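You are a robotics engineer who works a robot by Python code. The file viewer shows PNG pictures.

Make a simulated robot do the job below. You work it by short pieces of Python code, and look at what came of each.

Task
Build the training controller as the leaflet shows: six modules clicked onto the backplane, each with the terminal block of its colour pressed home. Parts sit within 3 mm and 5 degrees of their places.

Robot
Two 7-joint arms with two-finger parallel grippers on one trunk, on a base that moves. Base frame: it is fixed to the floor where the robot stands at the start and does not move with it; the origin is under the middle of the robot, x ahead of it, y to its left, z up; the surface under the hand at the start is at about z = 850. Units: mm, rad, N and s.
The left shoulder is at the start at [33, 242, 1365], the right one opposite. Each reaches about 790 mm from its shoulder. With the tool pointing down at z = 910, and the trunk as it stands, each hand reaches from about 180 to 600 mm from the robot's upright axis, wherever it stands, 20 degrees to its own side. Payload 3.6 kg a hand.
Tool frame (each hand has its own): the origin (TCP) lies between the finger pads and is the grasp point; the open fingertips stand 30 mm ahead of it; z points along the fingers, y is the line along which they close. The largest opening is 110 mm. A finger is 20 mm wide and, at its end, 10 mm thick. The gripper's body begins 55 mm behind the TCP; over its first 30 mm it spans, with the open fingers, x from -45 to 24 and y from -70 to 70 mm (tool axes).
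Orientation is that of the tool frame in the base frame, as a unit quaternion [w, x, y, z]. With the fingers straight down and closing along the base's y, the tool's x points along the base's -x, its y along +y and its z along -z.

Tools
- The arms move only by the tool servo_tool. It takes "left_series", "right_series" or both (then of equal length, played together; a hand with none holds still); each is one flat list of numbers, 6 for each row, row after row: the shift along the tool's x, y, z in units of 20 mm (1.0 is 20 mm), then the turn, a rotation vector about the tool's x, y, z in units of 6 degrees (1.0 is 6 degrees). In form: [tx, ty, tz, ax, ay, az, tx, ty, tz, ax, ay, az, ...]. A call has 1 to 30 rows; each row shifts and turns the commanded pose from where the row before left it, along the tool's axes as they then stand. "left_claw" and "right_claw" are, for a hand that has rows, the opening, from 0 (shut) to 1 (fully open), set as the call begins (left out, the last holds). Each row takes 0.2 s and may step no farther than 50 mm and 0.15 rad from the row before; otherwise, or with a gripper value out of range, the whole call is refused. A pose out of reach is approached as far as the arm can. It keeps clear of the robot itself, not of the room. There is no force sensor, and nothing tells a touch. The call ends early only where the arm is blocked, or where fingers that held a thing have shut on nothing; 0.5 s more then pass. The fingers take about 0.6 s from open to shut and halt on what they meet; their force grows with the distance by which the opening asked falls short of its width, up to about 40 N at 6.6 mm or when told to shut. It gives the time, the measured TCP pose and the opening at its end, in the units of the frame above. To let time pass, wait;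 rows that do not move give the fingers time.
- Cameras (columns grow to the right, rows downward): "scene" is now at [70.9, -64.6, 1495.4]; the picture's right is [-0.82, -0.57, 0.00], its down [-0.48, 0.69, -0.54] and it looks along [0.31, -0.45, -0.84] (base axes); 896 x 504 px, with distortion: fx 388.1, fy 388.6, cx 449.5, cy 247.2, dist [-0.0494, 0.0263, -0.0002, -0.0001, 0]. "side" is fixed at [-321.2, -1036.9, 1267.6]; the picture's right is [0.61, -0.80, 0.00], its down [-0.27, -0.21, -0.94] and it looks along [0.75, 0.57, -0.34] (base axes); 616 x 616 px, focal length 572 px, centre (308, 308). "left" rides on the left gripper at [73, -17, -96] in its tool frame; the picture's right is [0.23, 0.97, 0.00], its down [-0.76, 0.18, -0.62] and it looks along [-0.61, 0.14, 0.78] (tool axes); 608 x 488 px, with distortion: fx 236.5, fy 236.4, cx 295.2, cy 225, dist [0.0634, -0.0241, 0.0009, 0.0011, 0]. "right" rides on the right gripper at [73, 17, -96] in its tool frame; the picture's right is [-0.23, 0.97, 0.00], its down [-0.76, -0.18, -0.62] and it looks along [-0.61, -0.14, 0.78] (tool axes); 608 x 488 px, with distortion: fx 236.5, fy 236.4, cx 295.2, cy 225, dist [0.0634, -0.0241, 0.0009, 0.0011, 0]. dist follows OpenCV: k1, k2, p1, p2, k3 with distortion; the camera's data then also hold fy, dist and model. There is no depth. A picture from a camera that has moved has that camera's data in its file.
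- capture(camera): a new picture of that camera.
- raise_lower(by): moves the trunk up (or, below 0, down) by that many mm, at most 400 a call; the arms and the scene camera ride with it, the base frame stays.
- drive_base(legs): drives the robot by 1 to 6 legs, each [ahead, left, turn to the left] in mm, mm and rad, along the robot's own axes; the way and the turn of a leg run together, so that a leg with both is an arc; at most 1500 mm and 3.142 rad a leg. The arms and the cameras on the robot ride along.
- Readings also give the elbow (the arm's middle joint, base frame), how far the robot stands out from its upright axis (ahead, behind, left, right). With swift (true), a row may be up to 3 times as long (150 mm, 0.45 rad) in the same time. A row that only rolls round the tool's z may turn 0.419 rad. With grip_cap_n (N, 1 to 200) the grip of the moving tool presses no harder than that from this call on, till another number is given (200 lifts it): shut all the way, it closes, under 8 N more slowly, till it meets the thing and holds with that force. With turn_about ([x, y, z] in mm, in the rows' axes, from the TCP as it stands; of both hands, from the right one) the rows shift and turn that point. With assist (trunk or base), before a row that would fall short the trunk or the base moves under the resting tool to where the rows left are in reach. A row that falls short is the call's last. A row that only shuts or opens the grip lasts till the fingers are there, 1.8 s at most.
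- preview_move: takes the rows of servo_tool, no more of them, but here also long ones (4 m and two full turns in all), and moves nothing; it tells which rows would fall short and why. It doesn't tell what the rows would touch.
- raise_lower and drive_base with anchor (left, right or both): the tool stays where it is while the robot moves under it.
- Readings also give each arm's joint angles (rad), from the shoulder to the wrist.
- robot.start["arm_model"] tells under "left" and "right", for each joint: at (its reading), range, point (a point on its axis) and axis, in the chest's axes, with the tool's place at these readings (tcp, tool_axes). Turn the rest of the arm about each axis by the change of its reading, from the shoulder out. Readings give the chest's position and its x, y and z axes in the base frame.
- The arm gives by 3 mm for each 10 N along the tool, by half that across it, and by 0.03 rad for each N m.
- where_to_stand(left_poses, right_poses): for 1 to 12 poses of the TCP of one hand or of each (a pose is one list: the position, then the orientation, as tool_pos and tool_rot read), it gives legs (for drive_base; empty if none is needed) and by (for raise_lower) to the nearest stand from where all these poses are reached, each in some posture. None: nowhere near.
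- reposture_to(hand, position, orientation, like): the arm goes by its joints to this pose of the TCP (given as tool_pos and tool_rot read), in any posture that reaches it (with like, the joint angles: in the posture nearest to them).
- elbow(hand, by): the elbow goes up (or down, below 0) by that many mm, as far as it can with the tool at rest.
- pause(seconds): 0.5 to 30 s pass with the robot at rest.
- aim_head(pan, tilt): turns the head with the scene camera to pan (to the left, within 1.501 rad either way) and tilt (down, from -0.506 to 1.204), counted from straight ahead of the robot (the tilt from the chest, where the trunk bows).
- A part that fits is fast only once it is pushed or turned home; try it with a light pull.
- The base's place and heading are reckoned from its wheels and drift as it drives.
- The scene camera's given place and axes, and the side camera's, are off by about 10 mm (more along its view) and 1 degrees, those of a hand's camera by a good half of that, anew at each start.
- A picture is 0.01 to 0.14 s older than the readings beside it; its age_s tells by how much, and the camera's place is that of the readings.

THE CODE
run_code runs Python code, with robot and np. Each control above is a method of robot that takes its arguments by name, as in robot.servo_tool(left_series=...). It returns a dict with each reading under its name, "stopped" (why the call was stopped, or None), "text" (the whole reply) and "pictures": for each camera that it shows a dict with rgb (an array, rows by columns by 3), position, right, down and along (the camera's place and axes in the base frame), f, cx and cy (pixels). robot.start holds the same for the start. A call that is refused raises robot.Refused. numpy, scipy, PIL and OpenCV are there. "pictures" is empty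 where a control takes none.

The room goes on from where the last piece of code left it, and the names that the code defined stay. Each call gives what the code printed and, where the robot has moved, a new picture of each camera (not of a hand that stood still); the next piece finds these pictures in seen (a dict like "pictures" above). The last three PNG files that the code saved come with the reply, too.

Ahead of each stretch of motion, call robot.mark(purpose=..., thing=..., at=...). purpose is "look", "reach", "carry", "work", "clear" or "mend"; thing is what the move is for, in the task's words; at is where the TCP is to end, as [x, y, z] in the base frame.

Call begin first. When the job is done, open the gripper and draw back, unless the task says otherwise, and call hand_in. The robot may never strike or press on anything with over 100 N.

Request:
begin()

```text
The code runs in /workdir/runs/start0.
t: 0.0
left_tool_pos: [410.3, -5.9, 1121.2]
left_tool_rot: [0.0, 0.0, 1.0, 0.0]
left_grip_width: 110.1
left_joint angles: [1.599, 0.187, -1.73, 1.623, 2.07, -1.693, 1.951]
left_elbow: [343.9, 272.1, 1357.0]
right_tool_pos: [313.2, -414.2, 1200.5]
right_tool_rot: [0.0, 0.0, 1.0, 0.0]
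right_grip_width: 109.9
right_joint angles: [0.014, 1.979, -0.138, 2.185, -1.724, 1.438, -3.011]
right_elbow: [66.0, -531.0, 1486.2]
trunk travel left (down, up): [-479.0, 284.0]
robot x, y, heading: [3.1, 1.8, 0.001]
stands out: [468.0, 285.0, 330.0, 606.0]
chest position: [12.6, -0.1, 1365.5]
chest axes: [[0.9994, 0.0, -0.0353], [0.0, 1.0, 0.0002], [0.0353, -0.0002, 0.9994]]
head pan, tilt: [-0.969, 0.998]
at 0 s; pictures: scene, right, left, side
```

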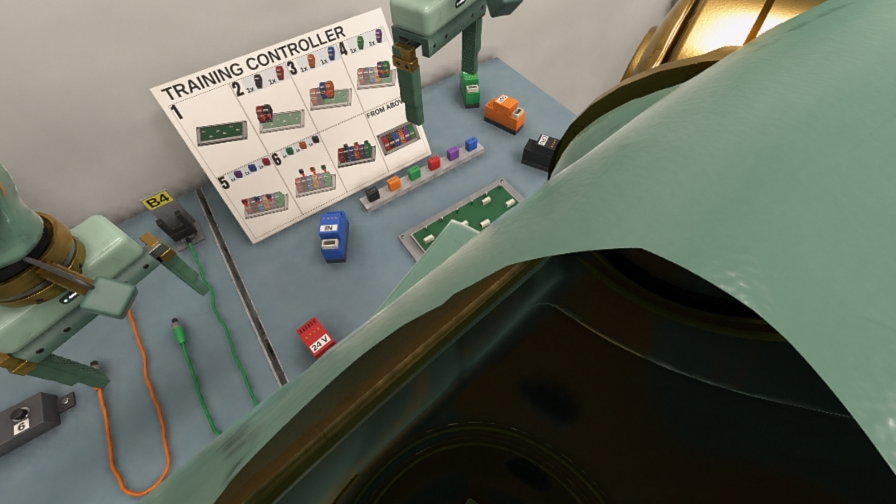

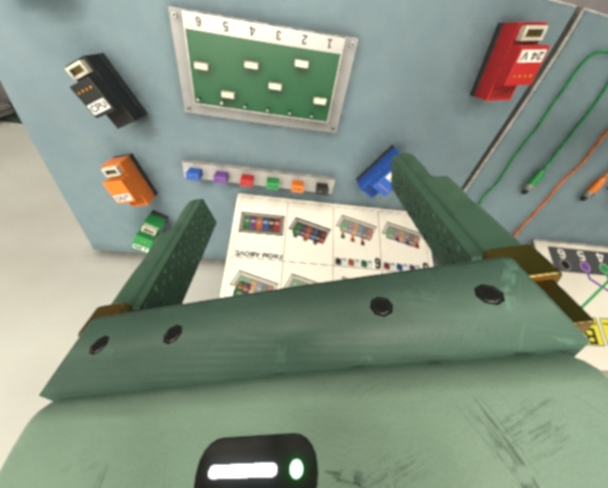

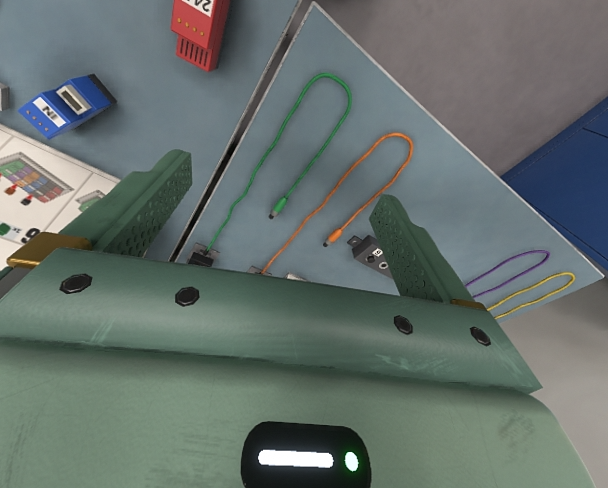

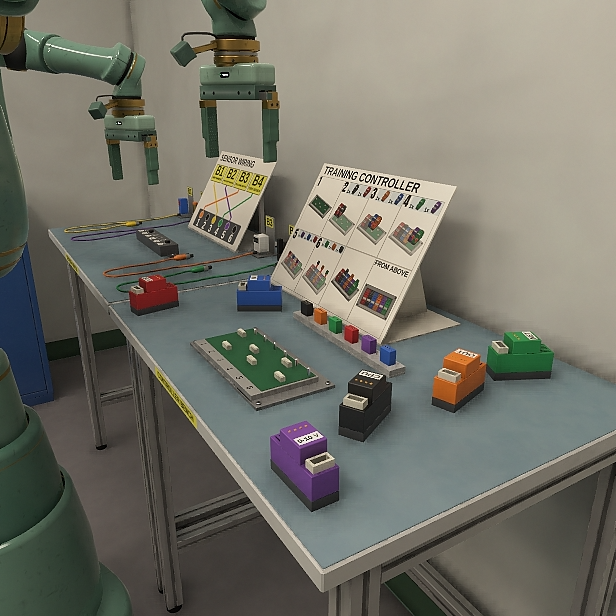

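```python
import cv2, json
from PIL import Image
S=robot.start
print(S.keys())
for k,v in S['pictures'].items():
    print(k,{a:(b if a!='rgb' else b.shape) for a,b in v.items()})
print(S['arm_model'])
print(S['text'])
def crop(p,box,s,name):
    im=p['rgb'] if isinstance(p,dict) else p
    x0,y0,x1,y1=box
    c=cv2.resize(np.ascontiguousarray(im[y0:y1,x0:x1]),None,fx=s,fy=s,interpolation=cv2.INTER_CUBIC)
    Image.fromarray(c).save(name)
P=S['pictures']
crop(P['scene'],(140,0,440,250),4,'a.png')
crop(P['side'],(265,155,465,345),6,'b.png')
crop(P['right'],(150,0,450,300),4,'c.png')
```

```text
dict_keys(['stopped', 'text', 't', 'left_tool_pos', 'left_tool_rot', 'left_grip_width', 'left_joint angles', 'left_elbow', 'right_tool_pos', 'right_tool_rot', 'right_grip_width', 'right_joint angles', 'right_elbow', 'trunk travel left (down, up)', 'robot x, y, heading', 'stands out', 'chest position', 'chest axes', 'head pan, tilt', 'pictures', 'arm_model'])
scene {'position': array([  70.9,  -64.6, 1495.4]), 'right': array([-8.245e-01, -5.659e-01,  2.000e-04]), 'down': array([-0.4757,  0.6929, -0.5419]), 'along': array([ 0.3065, -0.4469, -0.8405]), 'f': 388.1, 'cx': 449.5, 'cy': 247.2, 'fy': 388.6, 'dist': array([-0.0494,  0.0263, -0.0002, -0.0001,  0.    ]), 'model': 'radial', 'age_s': 0.045, 'rgb': (504, 896, 3)}
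right {'position': array([ 239.2, -395.5, 1296.2]), 'right': array([2.274e-01, 9.738e-01, 1.000e-04]), 'down': array([ 0.7619, -0.178 ,  0.6227]), 'along': array([ 0.6064, -0.1415, -0.7824]), 'f': 236.5, 'cx': 295.2, 'cy': 225.0, 'fy': 236.4, 'dist': array([ 0.0634, -0.0241,  0.0009,  0.0011,  0.    ]), 'model': 'radial', 'age_s': 0.034, 'rgb': (488, 608, 3)}
left {'position': array([ 339.4,  -23.5, 1217.3]), 'right': array([-0.2278,  0.9737,  0.0024]), 'down': array([0.7614, 0.1766, 0.6238]), 'along': array([ 0.607 ,  0.1439, -0.7816]), 'f': 236.5, 'cx': 295.2, 'cy': 225.0, 'fy': 236.4, 'dist': array([ 0.0634, -0.0241,  0.0009,  0.0011,  0.    ]), 'model': 'radial', 'age_s': 0.053, 'rgb': (488, 608, 3)}
side {'position': array([ -321.2, -1036.9,  1267.6]), 'right': array([ 0.6054, -0.7959,  0.    ]), 'down': array([-0.2731, -0.2077, -0.9393]), 'along': array([ 0.7476,  0.5687, -0.3431]), 'f': 571.5, 'cx': 308.0, 'cy': 308.0, 'age_s': 0.065, 'rgb': (616, 616, 3)}
{'left': {'at': [1.5982, 0.18762, -1.72962, 1.62263, 2.07031, -1.69279, 1.95198], 'range': [[-1.15192, 2.96706], [-0.40143, 2.56563], [-2.56563, 2.56563], [0.03491, 2.51327], [-2.86234, 2.86234], [-2.86234, 2.86234], [-3.00197, 3.00197]], 'point': [[19.5, 174.0, 0.2], [19.5, 242.0, 0.2], [111.4, 259.4, 2.8], [331.4, 271.9, 4.3], [372.9, 185.6, -9.4], [399.8, -6.0, -39.5], [401.7, -6.0, -94.5]], 'axis': [[0.0, -1.0, 0.0002], [-0.0278, 0.0002, 0.9996], [-0.9821, -0.1864, -0.0273], [-0.002, 0.1552, -0.9879], [-0.1373, 0.9785, 0.154], [-0.8208, 0.3217, 0.472], [-0.0345, 0.0002, 0.9994]], 'slides': [False, False, False, False, False, False, False], 'tcp': [406.4, -6.0, -229.4], 'tool_axes': [[-0.9994, -0.0006, -0.0345], [-0.0006, 1.0, -0.0002], [0.0345, -0.0002, -0.9994]]}, 'right': {'at': [0.01431, 1.97955, -0.13875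, 2.1855, -1.72526, 1.43798, -3.00982], 'range': [[-1.15192, 2.96706], [-0.40143, 2.56563], [-2.56563, 2.56563], [0.03491, 2.51327], [-2.86234, 2.86234], [-2.86234, 2.86234], [-3.00197, 3.00197]], 'point': [[19.5, -173.4, 0.3], [19.5, -241.4, 0.3], [18.9, -327.3, 37.5], [46.6, -529.3, 121.1], [138.1, -507.5, 99.1], [297.5, -412.6, 36.2], [299.5, -412.7, -18.8]], 'axis': [[0.0, -1.0, 0.0002], [-0.9999, 0.0, -0.0147], [-0.0058, -0.9175, 0.3976], [0.1249, 0.3938, 0.9107], [0.8139, 0.4843, -0.321], [-0.0951, 0.8582, -0.5044], [0.0355, -0.0006, -0.9994]], 'slides': [False, False, False, False, False, False, False], 'tcp': [304.3, -412.7, -153.7], 'tool_axes': [[-0.9994, 0.0009, -0.0355], [0.0009, 1.0, -0.0006], [0.0355, -0.0006, -0.9994]]}}
t: 0.0
left_tool_pos: [410.3, -5.9, 1121.2]
left_tool_rot: [0.0, 0.0, 1.0, 0.0]
left_grip_width: 110.1
left_joint angles: [1.599, 0.187, -1.73, 1.623, 2.07, -1.693, 1.951]
left_elbow: [343.9, 272.1, 1357.0]
right_tool_pos: [313.2, -414.2, 1200.5]
right_tool_rot: [0.0, 0.0, 1.0, 0.0]
right_grip_width: 109.9
right_joint angles: [0.014, 1.979, -0.138, 2.185, -1.724, 1.438, -3.011]
right_elbow: [66.0, -531.0, 1486.2]
trunk travel left (down, up): [-479.0, 284.0]
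robot x, y, heading: [3.1, 1.8, 0.001]
stands out: [468.0, 285.0, 330.0, 606.0]
chest position: [12.6, -0.1, 1365.5]
chest axes: [[0.9994, 0.0, -0.0353], [0.0, 1.0, 0.0002], [0.0353, -0.0002, 0.9994]]
head pan, tilt: [-0.969, 0.998]
at 0 s; pictures: a.png, b.png, c.png
```

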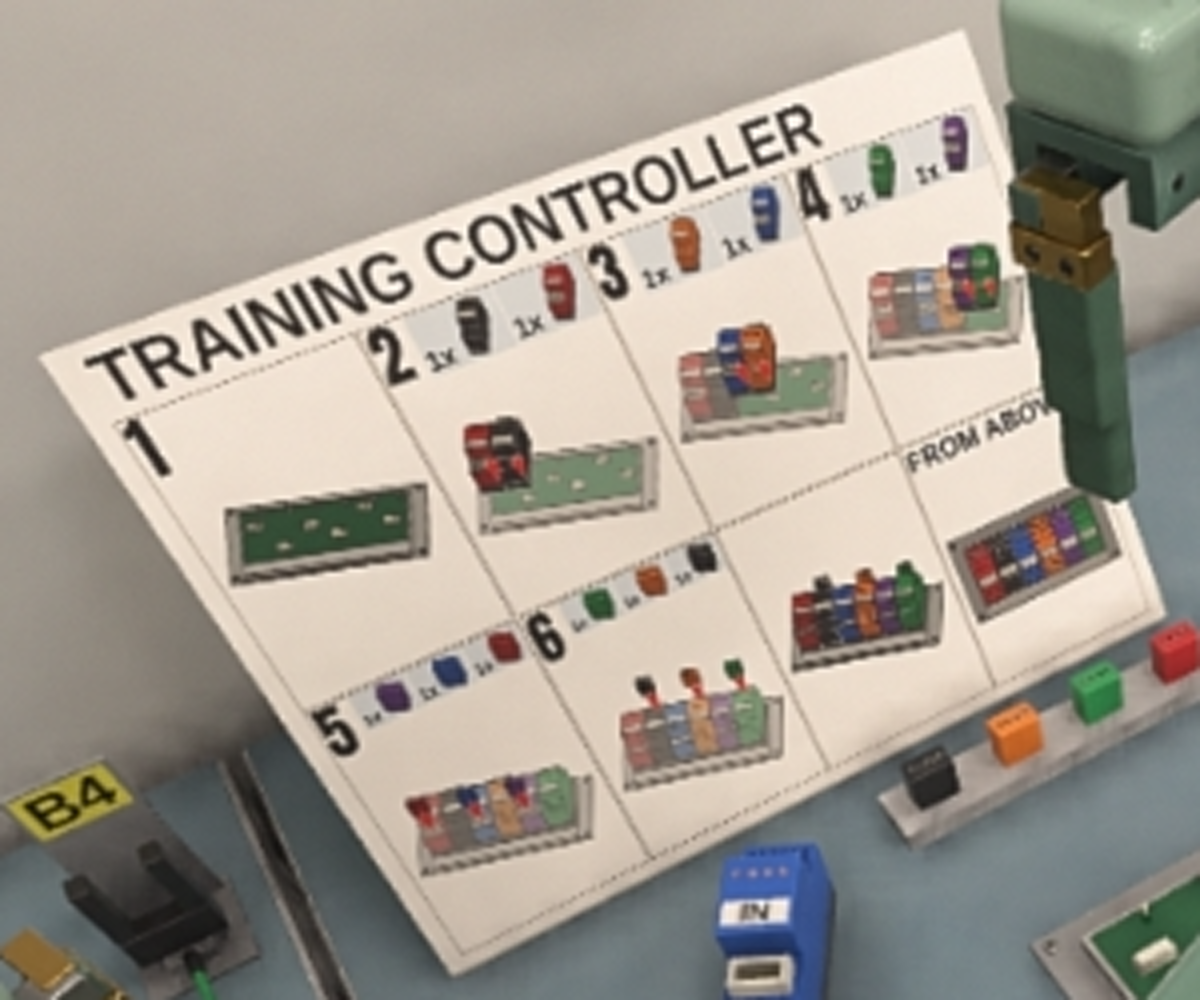

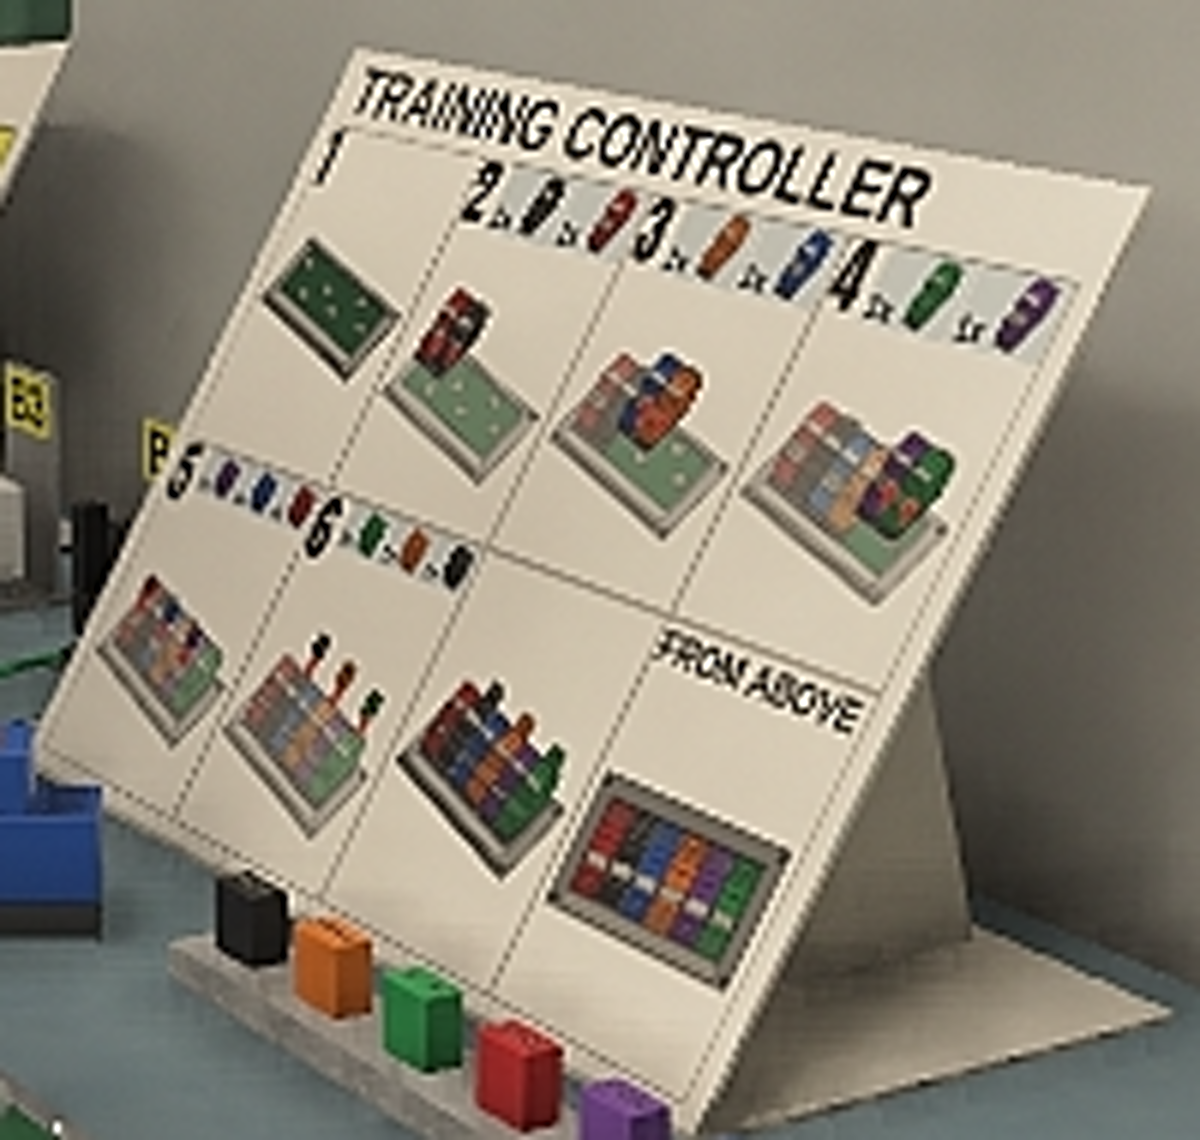

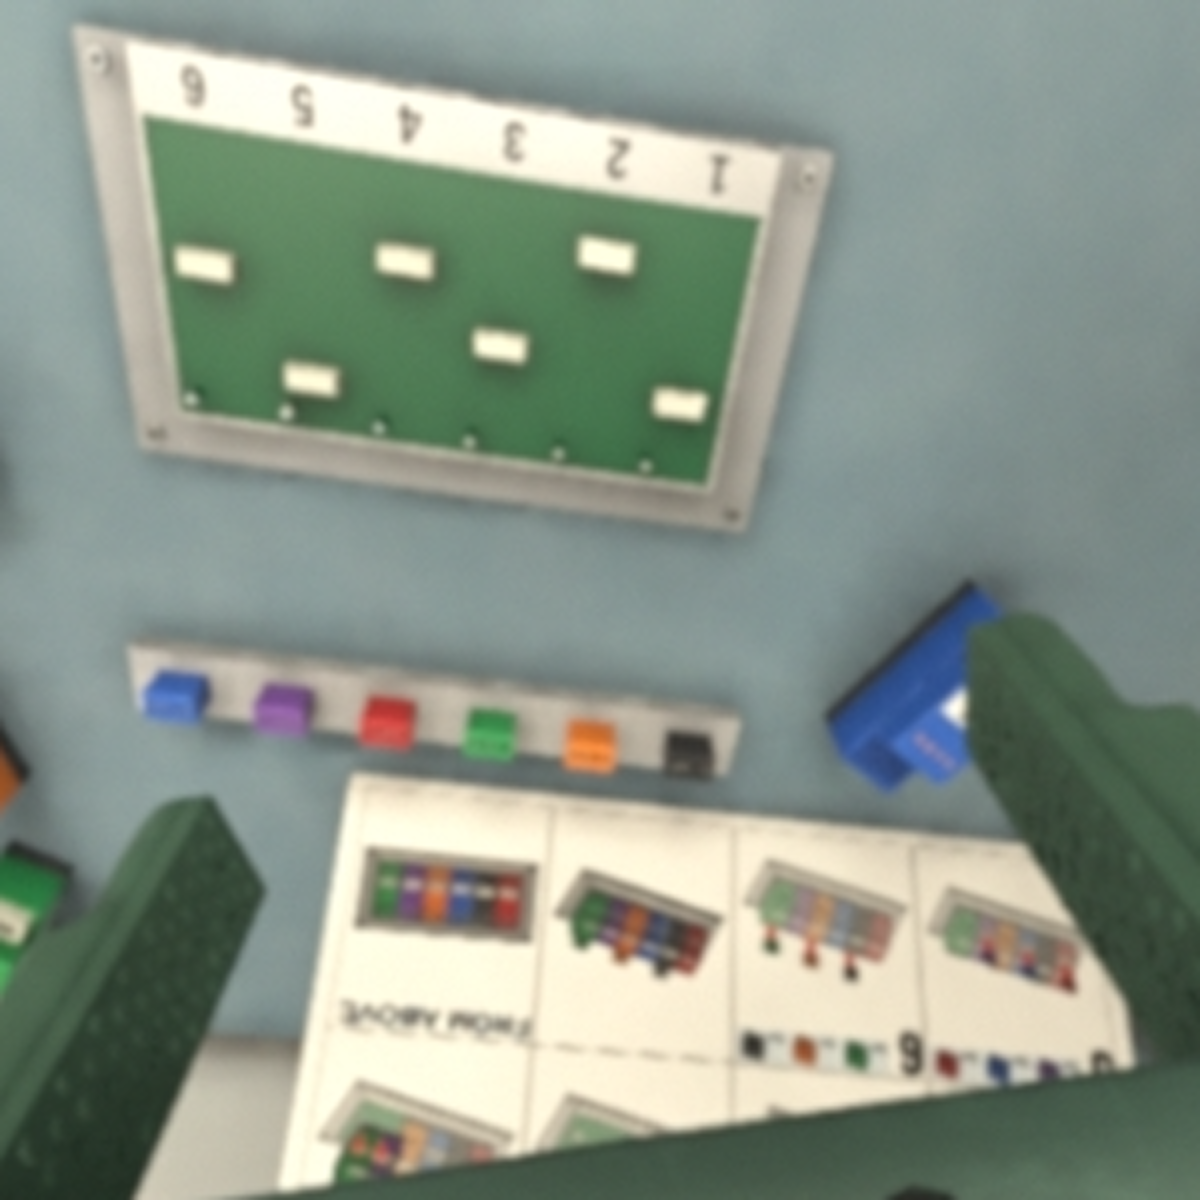

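```python
crop(P['side'],(255,320,565,520),5,'a.png')
crop(P['side'],(115,260,415,420),5,'b.png')
crop(P['scene'],(280,60,580,370),4,'c.png')
```

```text
at 0 s; pictures: a.png, b.png, c.png
```

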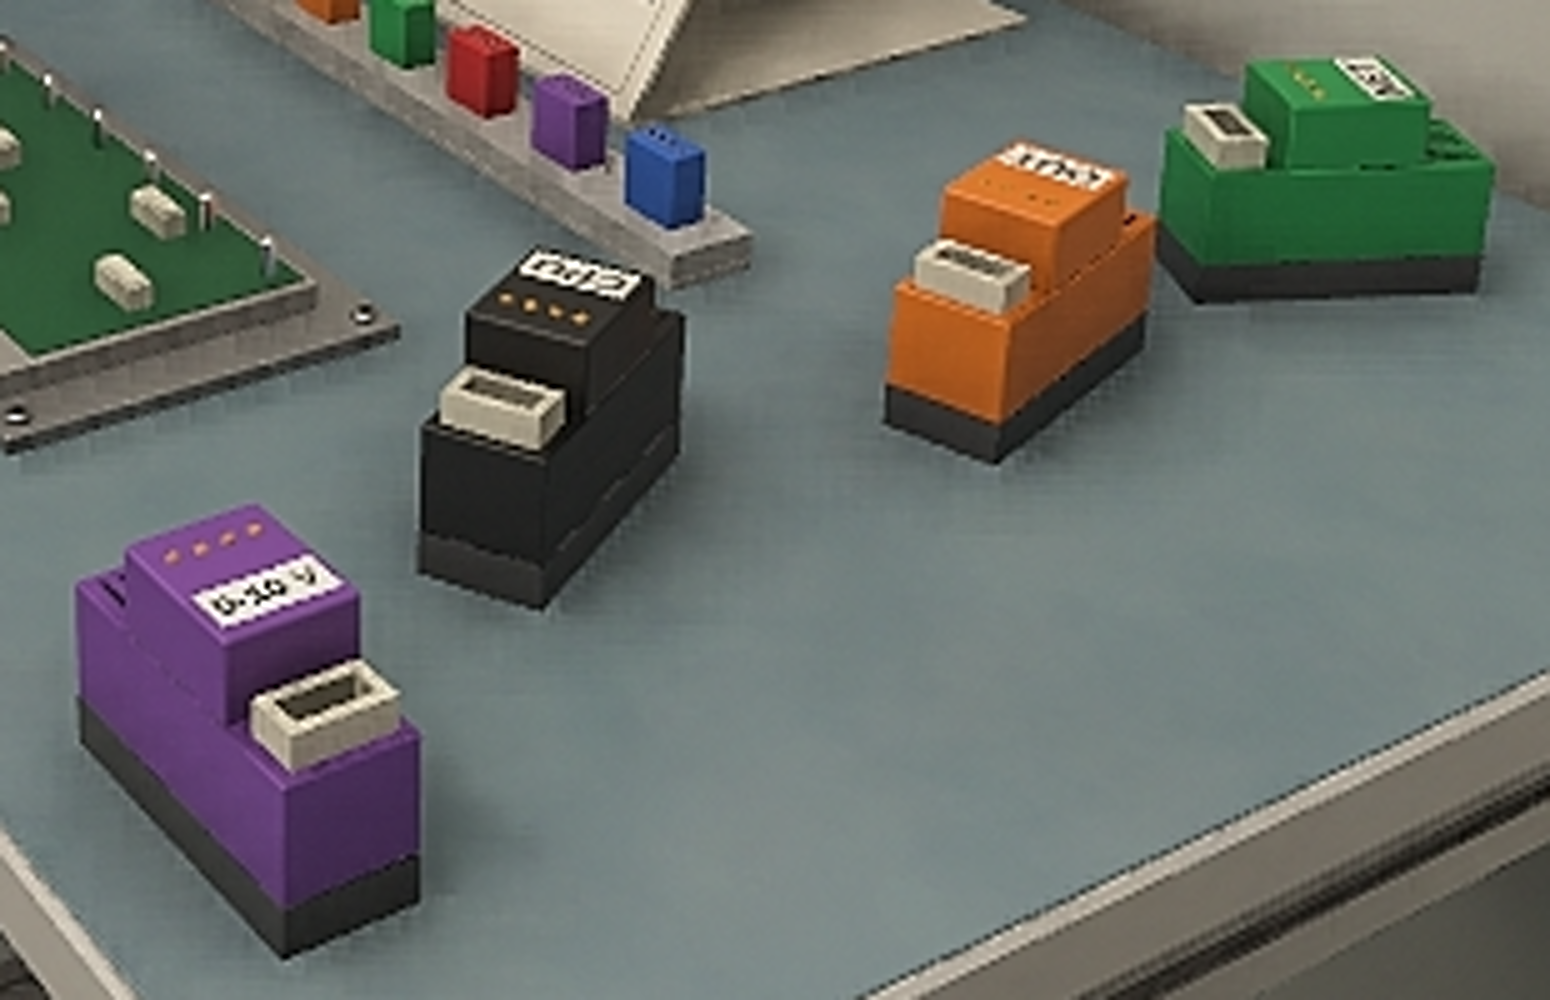

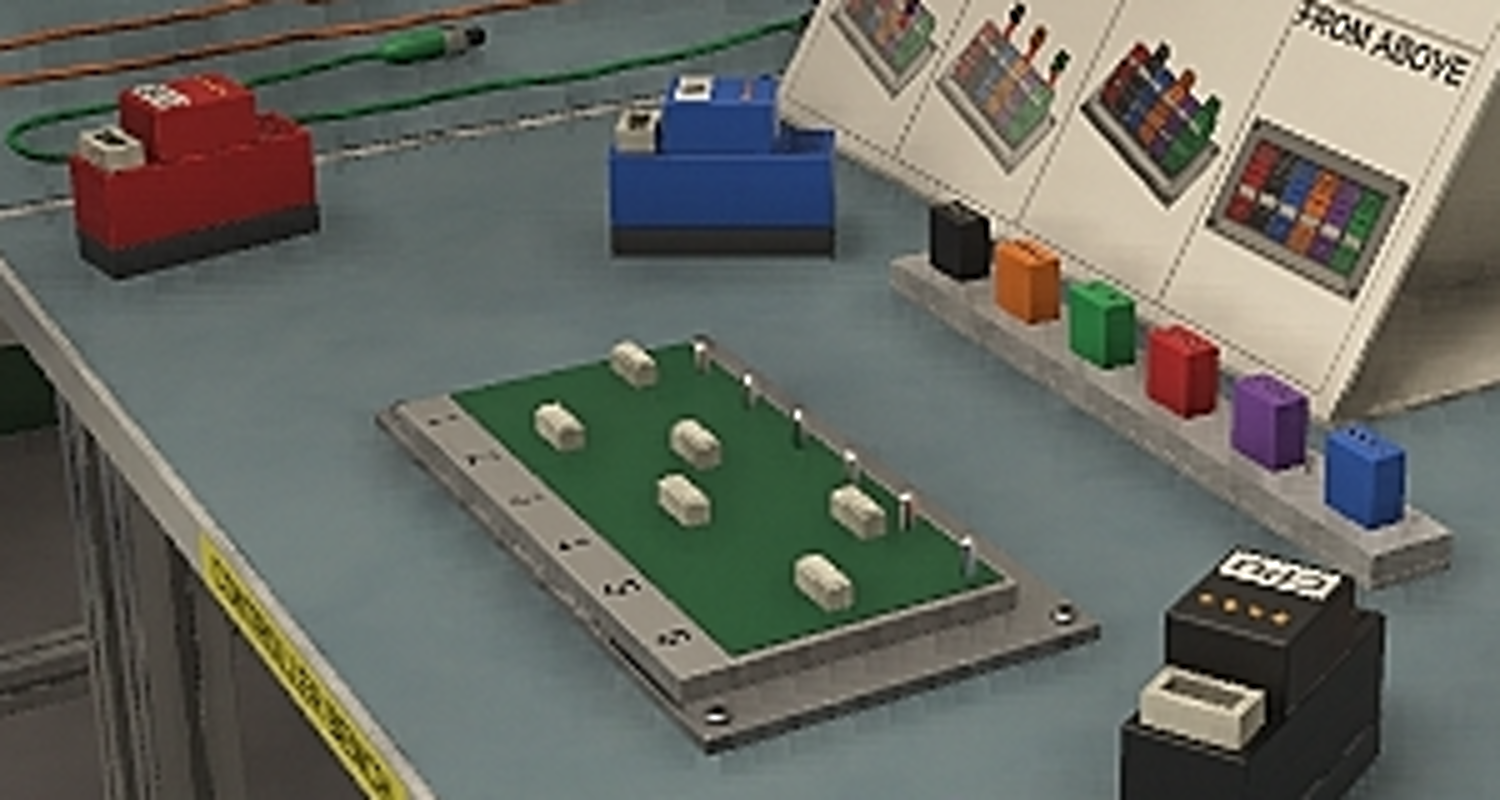

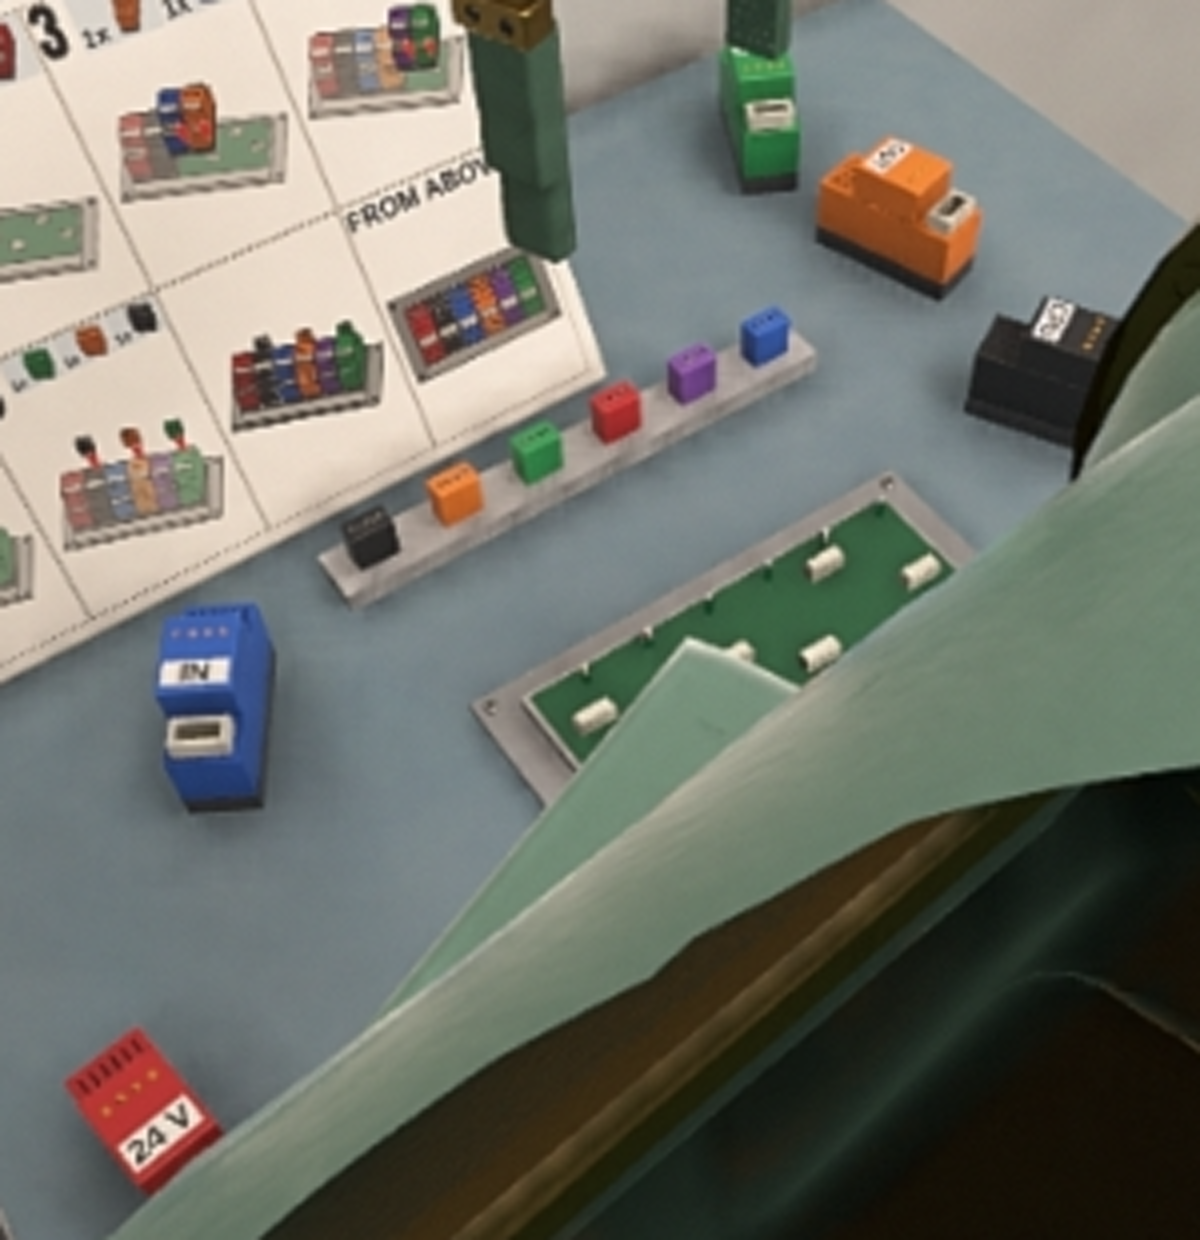

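```python
from scipy.spatial.transform import Rotation as Rot
from scipy.optimize import least_squares
np.set_printoptions(precision=2,suppress=True,linewidth=160)
def camR(p):
    R=np.array([p['right'],p['down'],p['along']],float).T
    u,s,vt=np.linalg.svd(R); return u@vt
def proj(p,X):
    X=np.asarray(X,float); c=(X-p['position'])@camR(p)
    x=c[...,0]/c[...,2]; y=c[...,1]/c[...,2]
    k1,k2,p1,p2,k3=p.get('dist',np.zeros(5))
    r2=x*x+y*y; f=1+k1*r2+k2*r2*r2+k3*r2**3
    xd=x*f+2*p1*x*y+p2*(r2+2*x*x); yd=y*f+p1*(r2+2*y*y)+2*p2*x*y
    return np.stack([p['f']*xd+p['cx'],p.get('fy',p['f'])*yd+p['cy']],-1)
def ray(p,uv):
    uv=np.asarray(uv,float).reshape(-1,1,2)
    K=np.array([[p['f'],0,p['cx']],[0,p.get('fy',p['f']),p['cy']],[0,0,1]])
    n=cv2.undistortPointsIter(uv,K,np.array(p.get('dist',np.zeros(5)),float),None,None,(3,100,1e-9)).reshape(-1,2)
    d=np.c_[n,np.ones(len(n))]@camR(p).T
    return d/np.linalg.norm(d,axis=1,keepdims=True)
def onz(p,uv,z):
    d=ray(p,uv); o=p['position']
    r=o+d*((z-o[2])/d[:,2])[:,None]
    return r[0] if np.ndim(uv)==1 else r
def tri(obs):
    A=np.zeros((3,3));b=np.zeros(3)
    for p,uv in obs:
        d=ray(p,uv)[0];M=np.eye(3)-np.outer(d,d);A+=M;b+=M@p['position']
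    X=np.linalg.solve(A,b)
    return X,[proj(p,X)-uv for p,uv in obs]
def ortho(p,z,xr,yr,s):
    xs=np.arange(xr[1],xr[0],-1/s); ys=np.arange(yr[1],yr[0],-1/s)
    Y,X=np.meshgrid(ys,xs); W=np.stack([X,Y,np.full_like(X,z)],-1)
    uv=proj(p,W).astype(np.float32)
    c=(W-p['position'])@camR(p)
    bad=(c[...,2]<1)|((c[...,0]**2+c[...,1]**2)/c[...,2]**2>3.2)
    uv[bad]=-10
    return cv2.remap(p['rgb'],uv[...,0],uv[...,1],cv2.INTER_CUBIC)
def grid(im,xr,yr,s,step=100):
    im=im.copy()
    for x in range(int(np.ceil(xr[0]/step))*step,int(xr[1]),step):
        r=int((xr[1]-x)*s); cv2.line(im,(0,r),(im.shape[1],r),(255,255,0),1); cv2.putText(im,str(x),(2,r-2),0,0.45,(255,255,0))
    for y in range(int(np.ceil(yr[0]/step))*step,int(yr[1]),step):
        c=int((yr[1]-y)*s); cv2.line(im,(c,0),(c,im.shape[0]),(255,255,0),1); cv2.putText(im,str(y),(c+2,12),0,0.45,(255,255,0))
    return im
xr=(-200,800);yr=(-1000,300)
for n,k in zip('abc',['scene','side','right']):
    Image.fromarray(grid(ortho(P[k],850,xr,yr,0.9),xr,yr,0.9)).save(n+'.png')
```

```text
at 0 s; pictures: a.png, b.png, c.png
```

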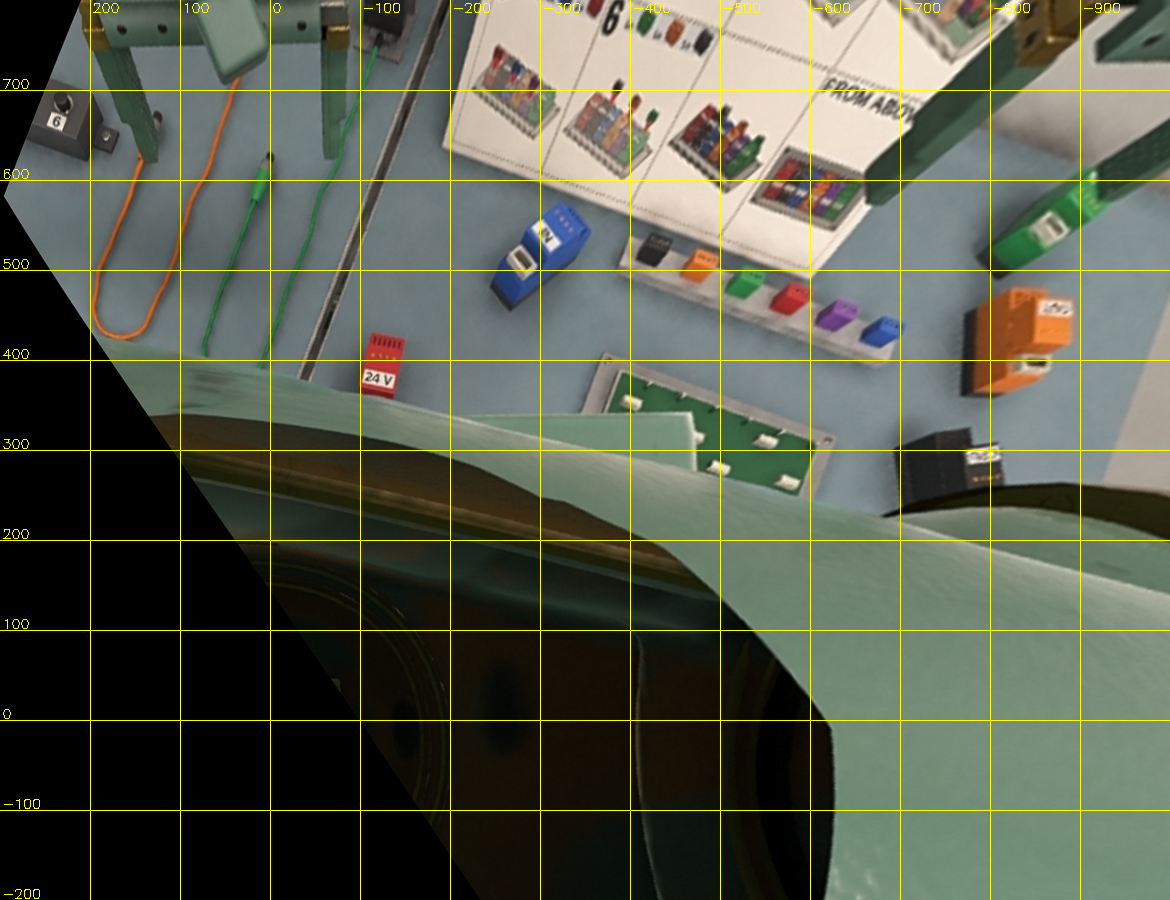

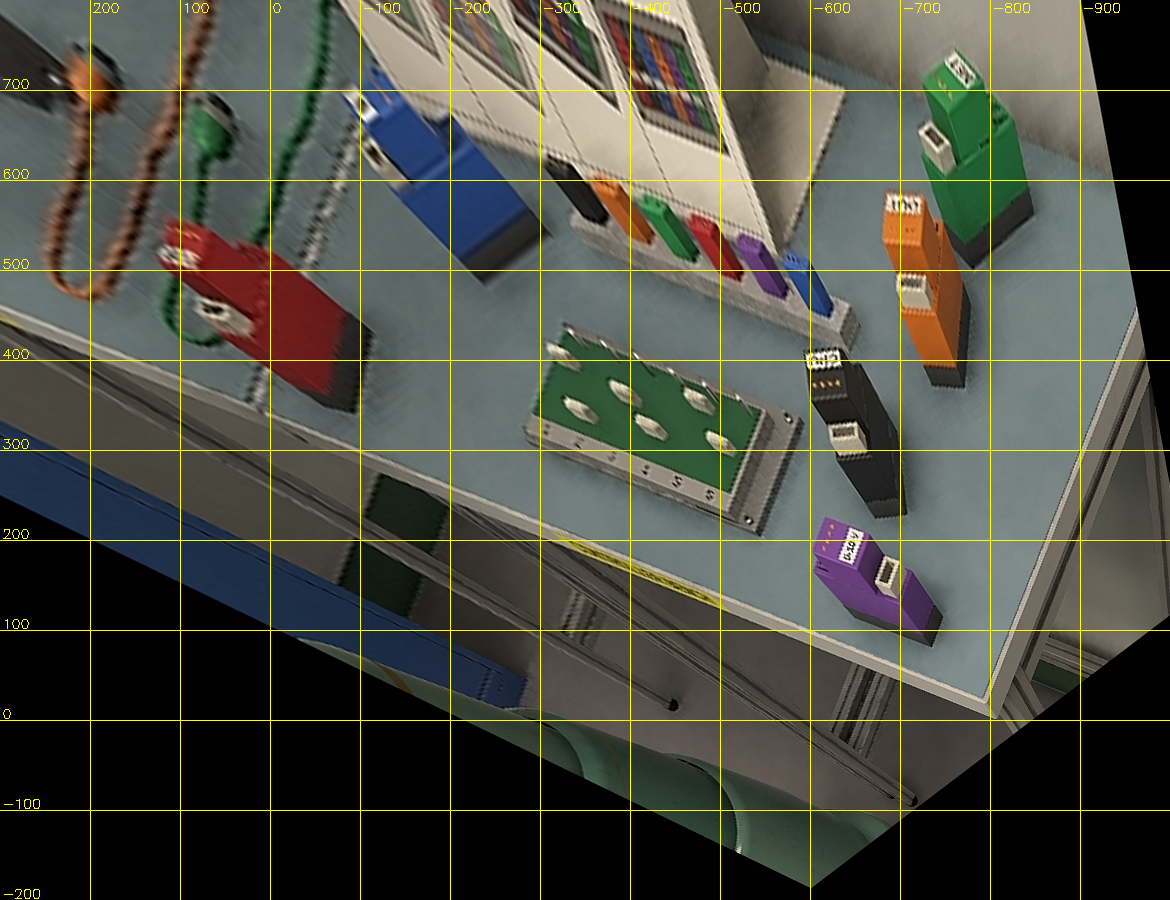

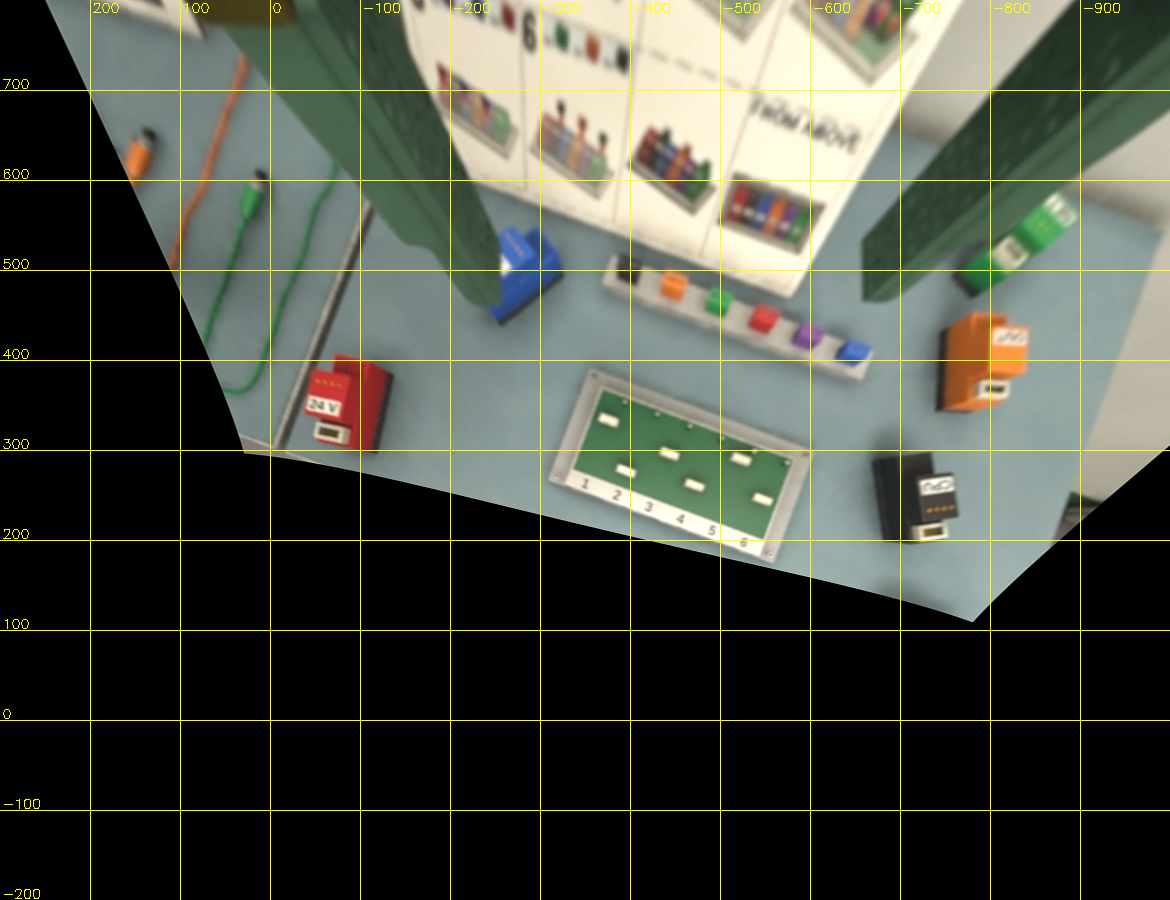

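```python
crop(P['right'],(40,30,200,260),5,'a.png')
crop(P['right'],(340,0,580,220),5,'b.png')
crop(P['left'],(0,0,260,170),5,'c.png')
```

```text
at 0 s; pictures: a.png, b.png, c.png
```

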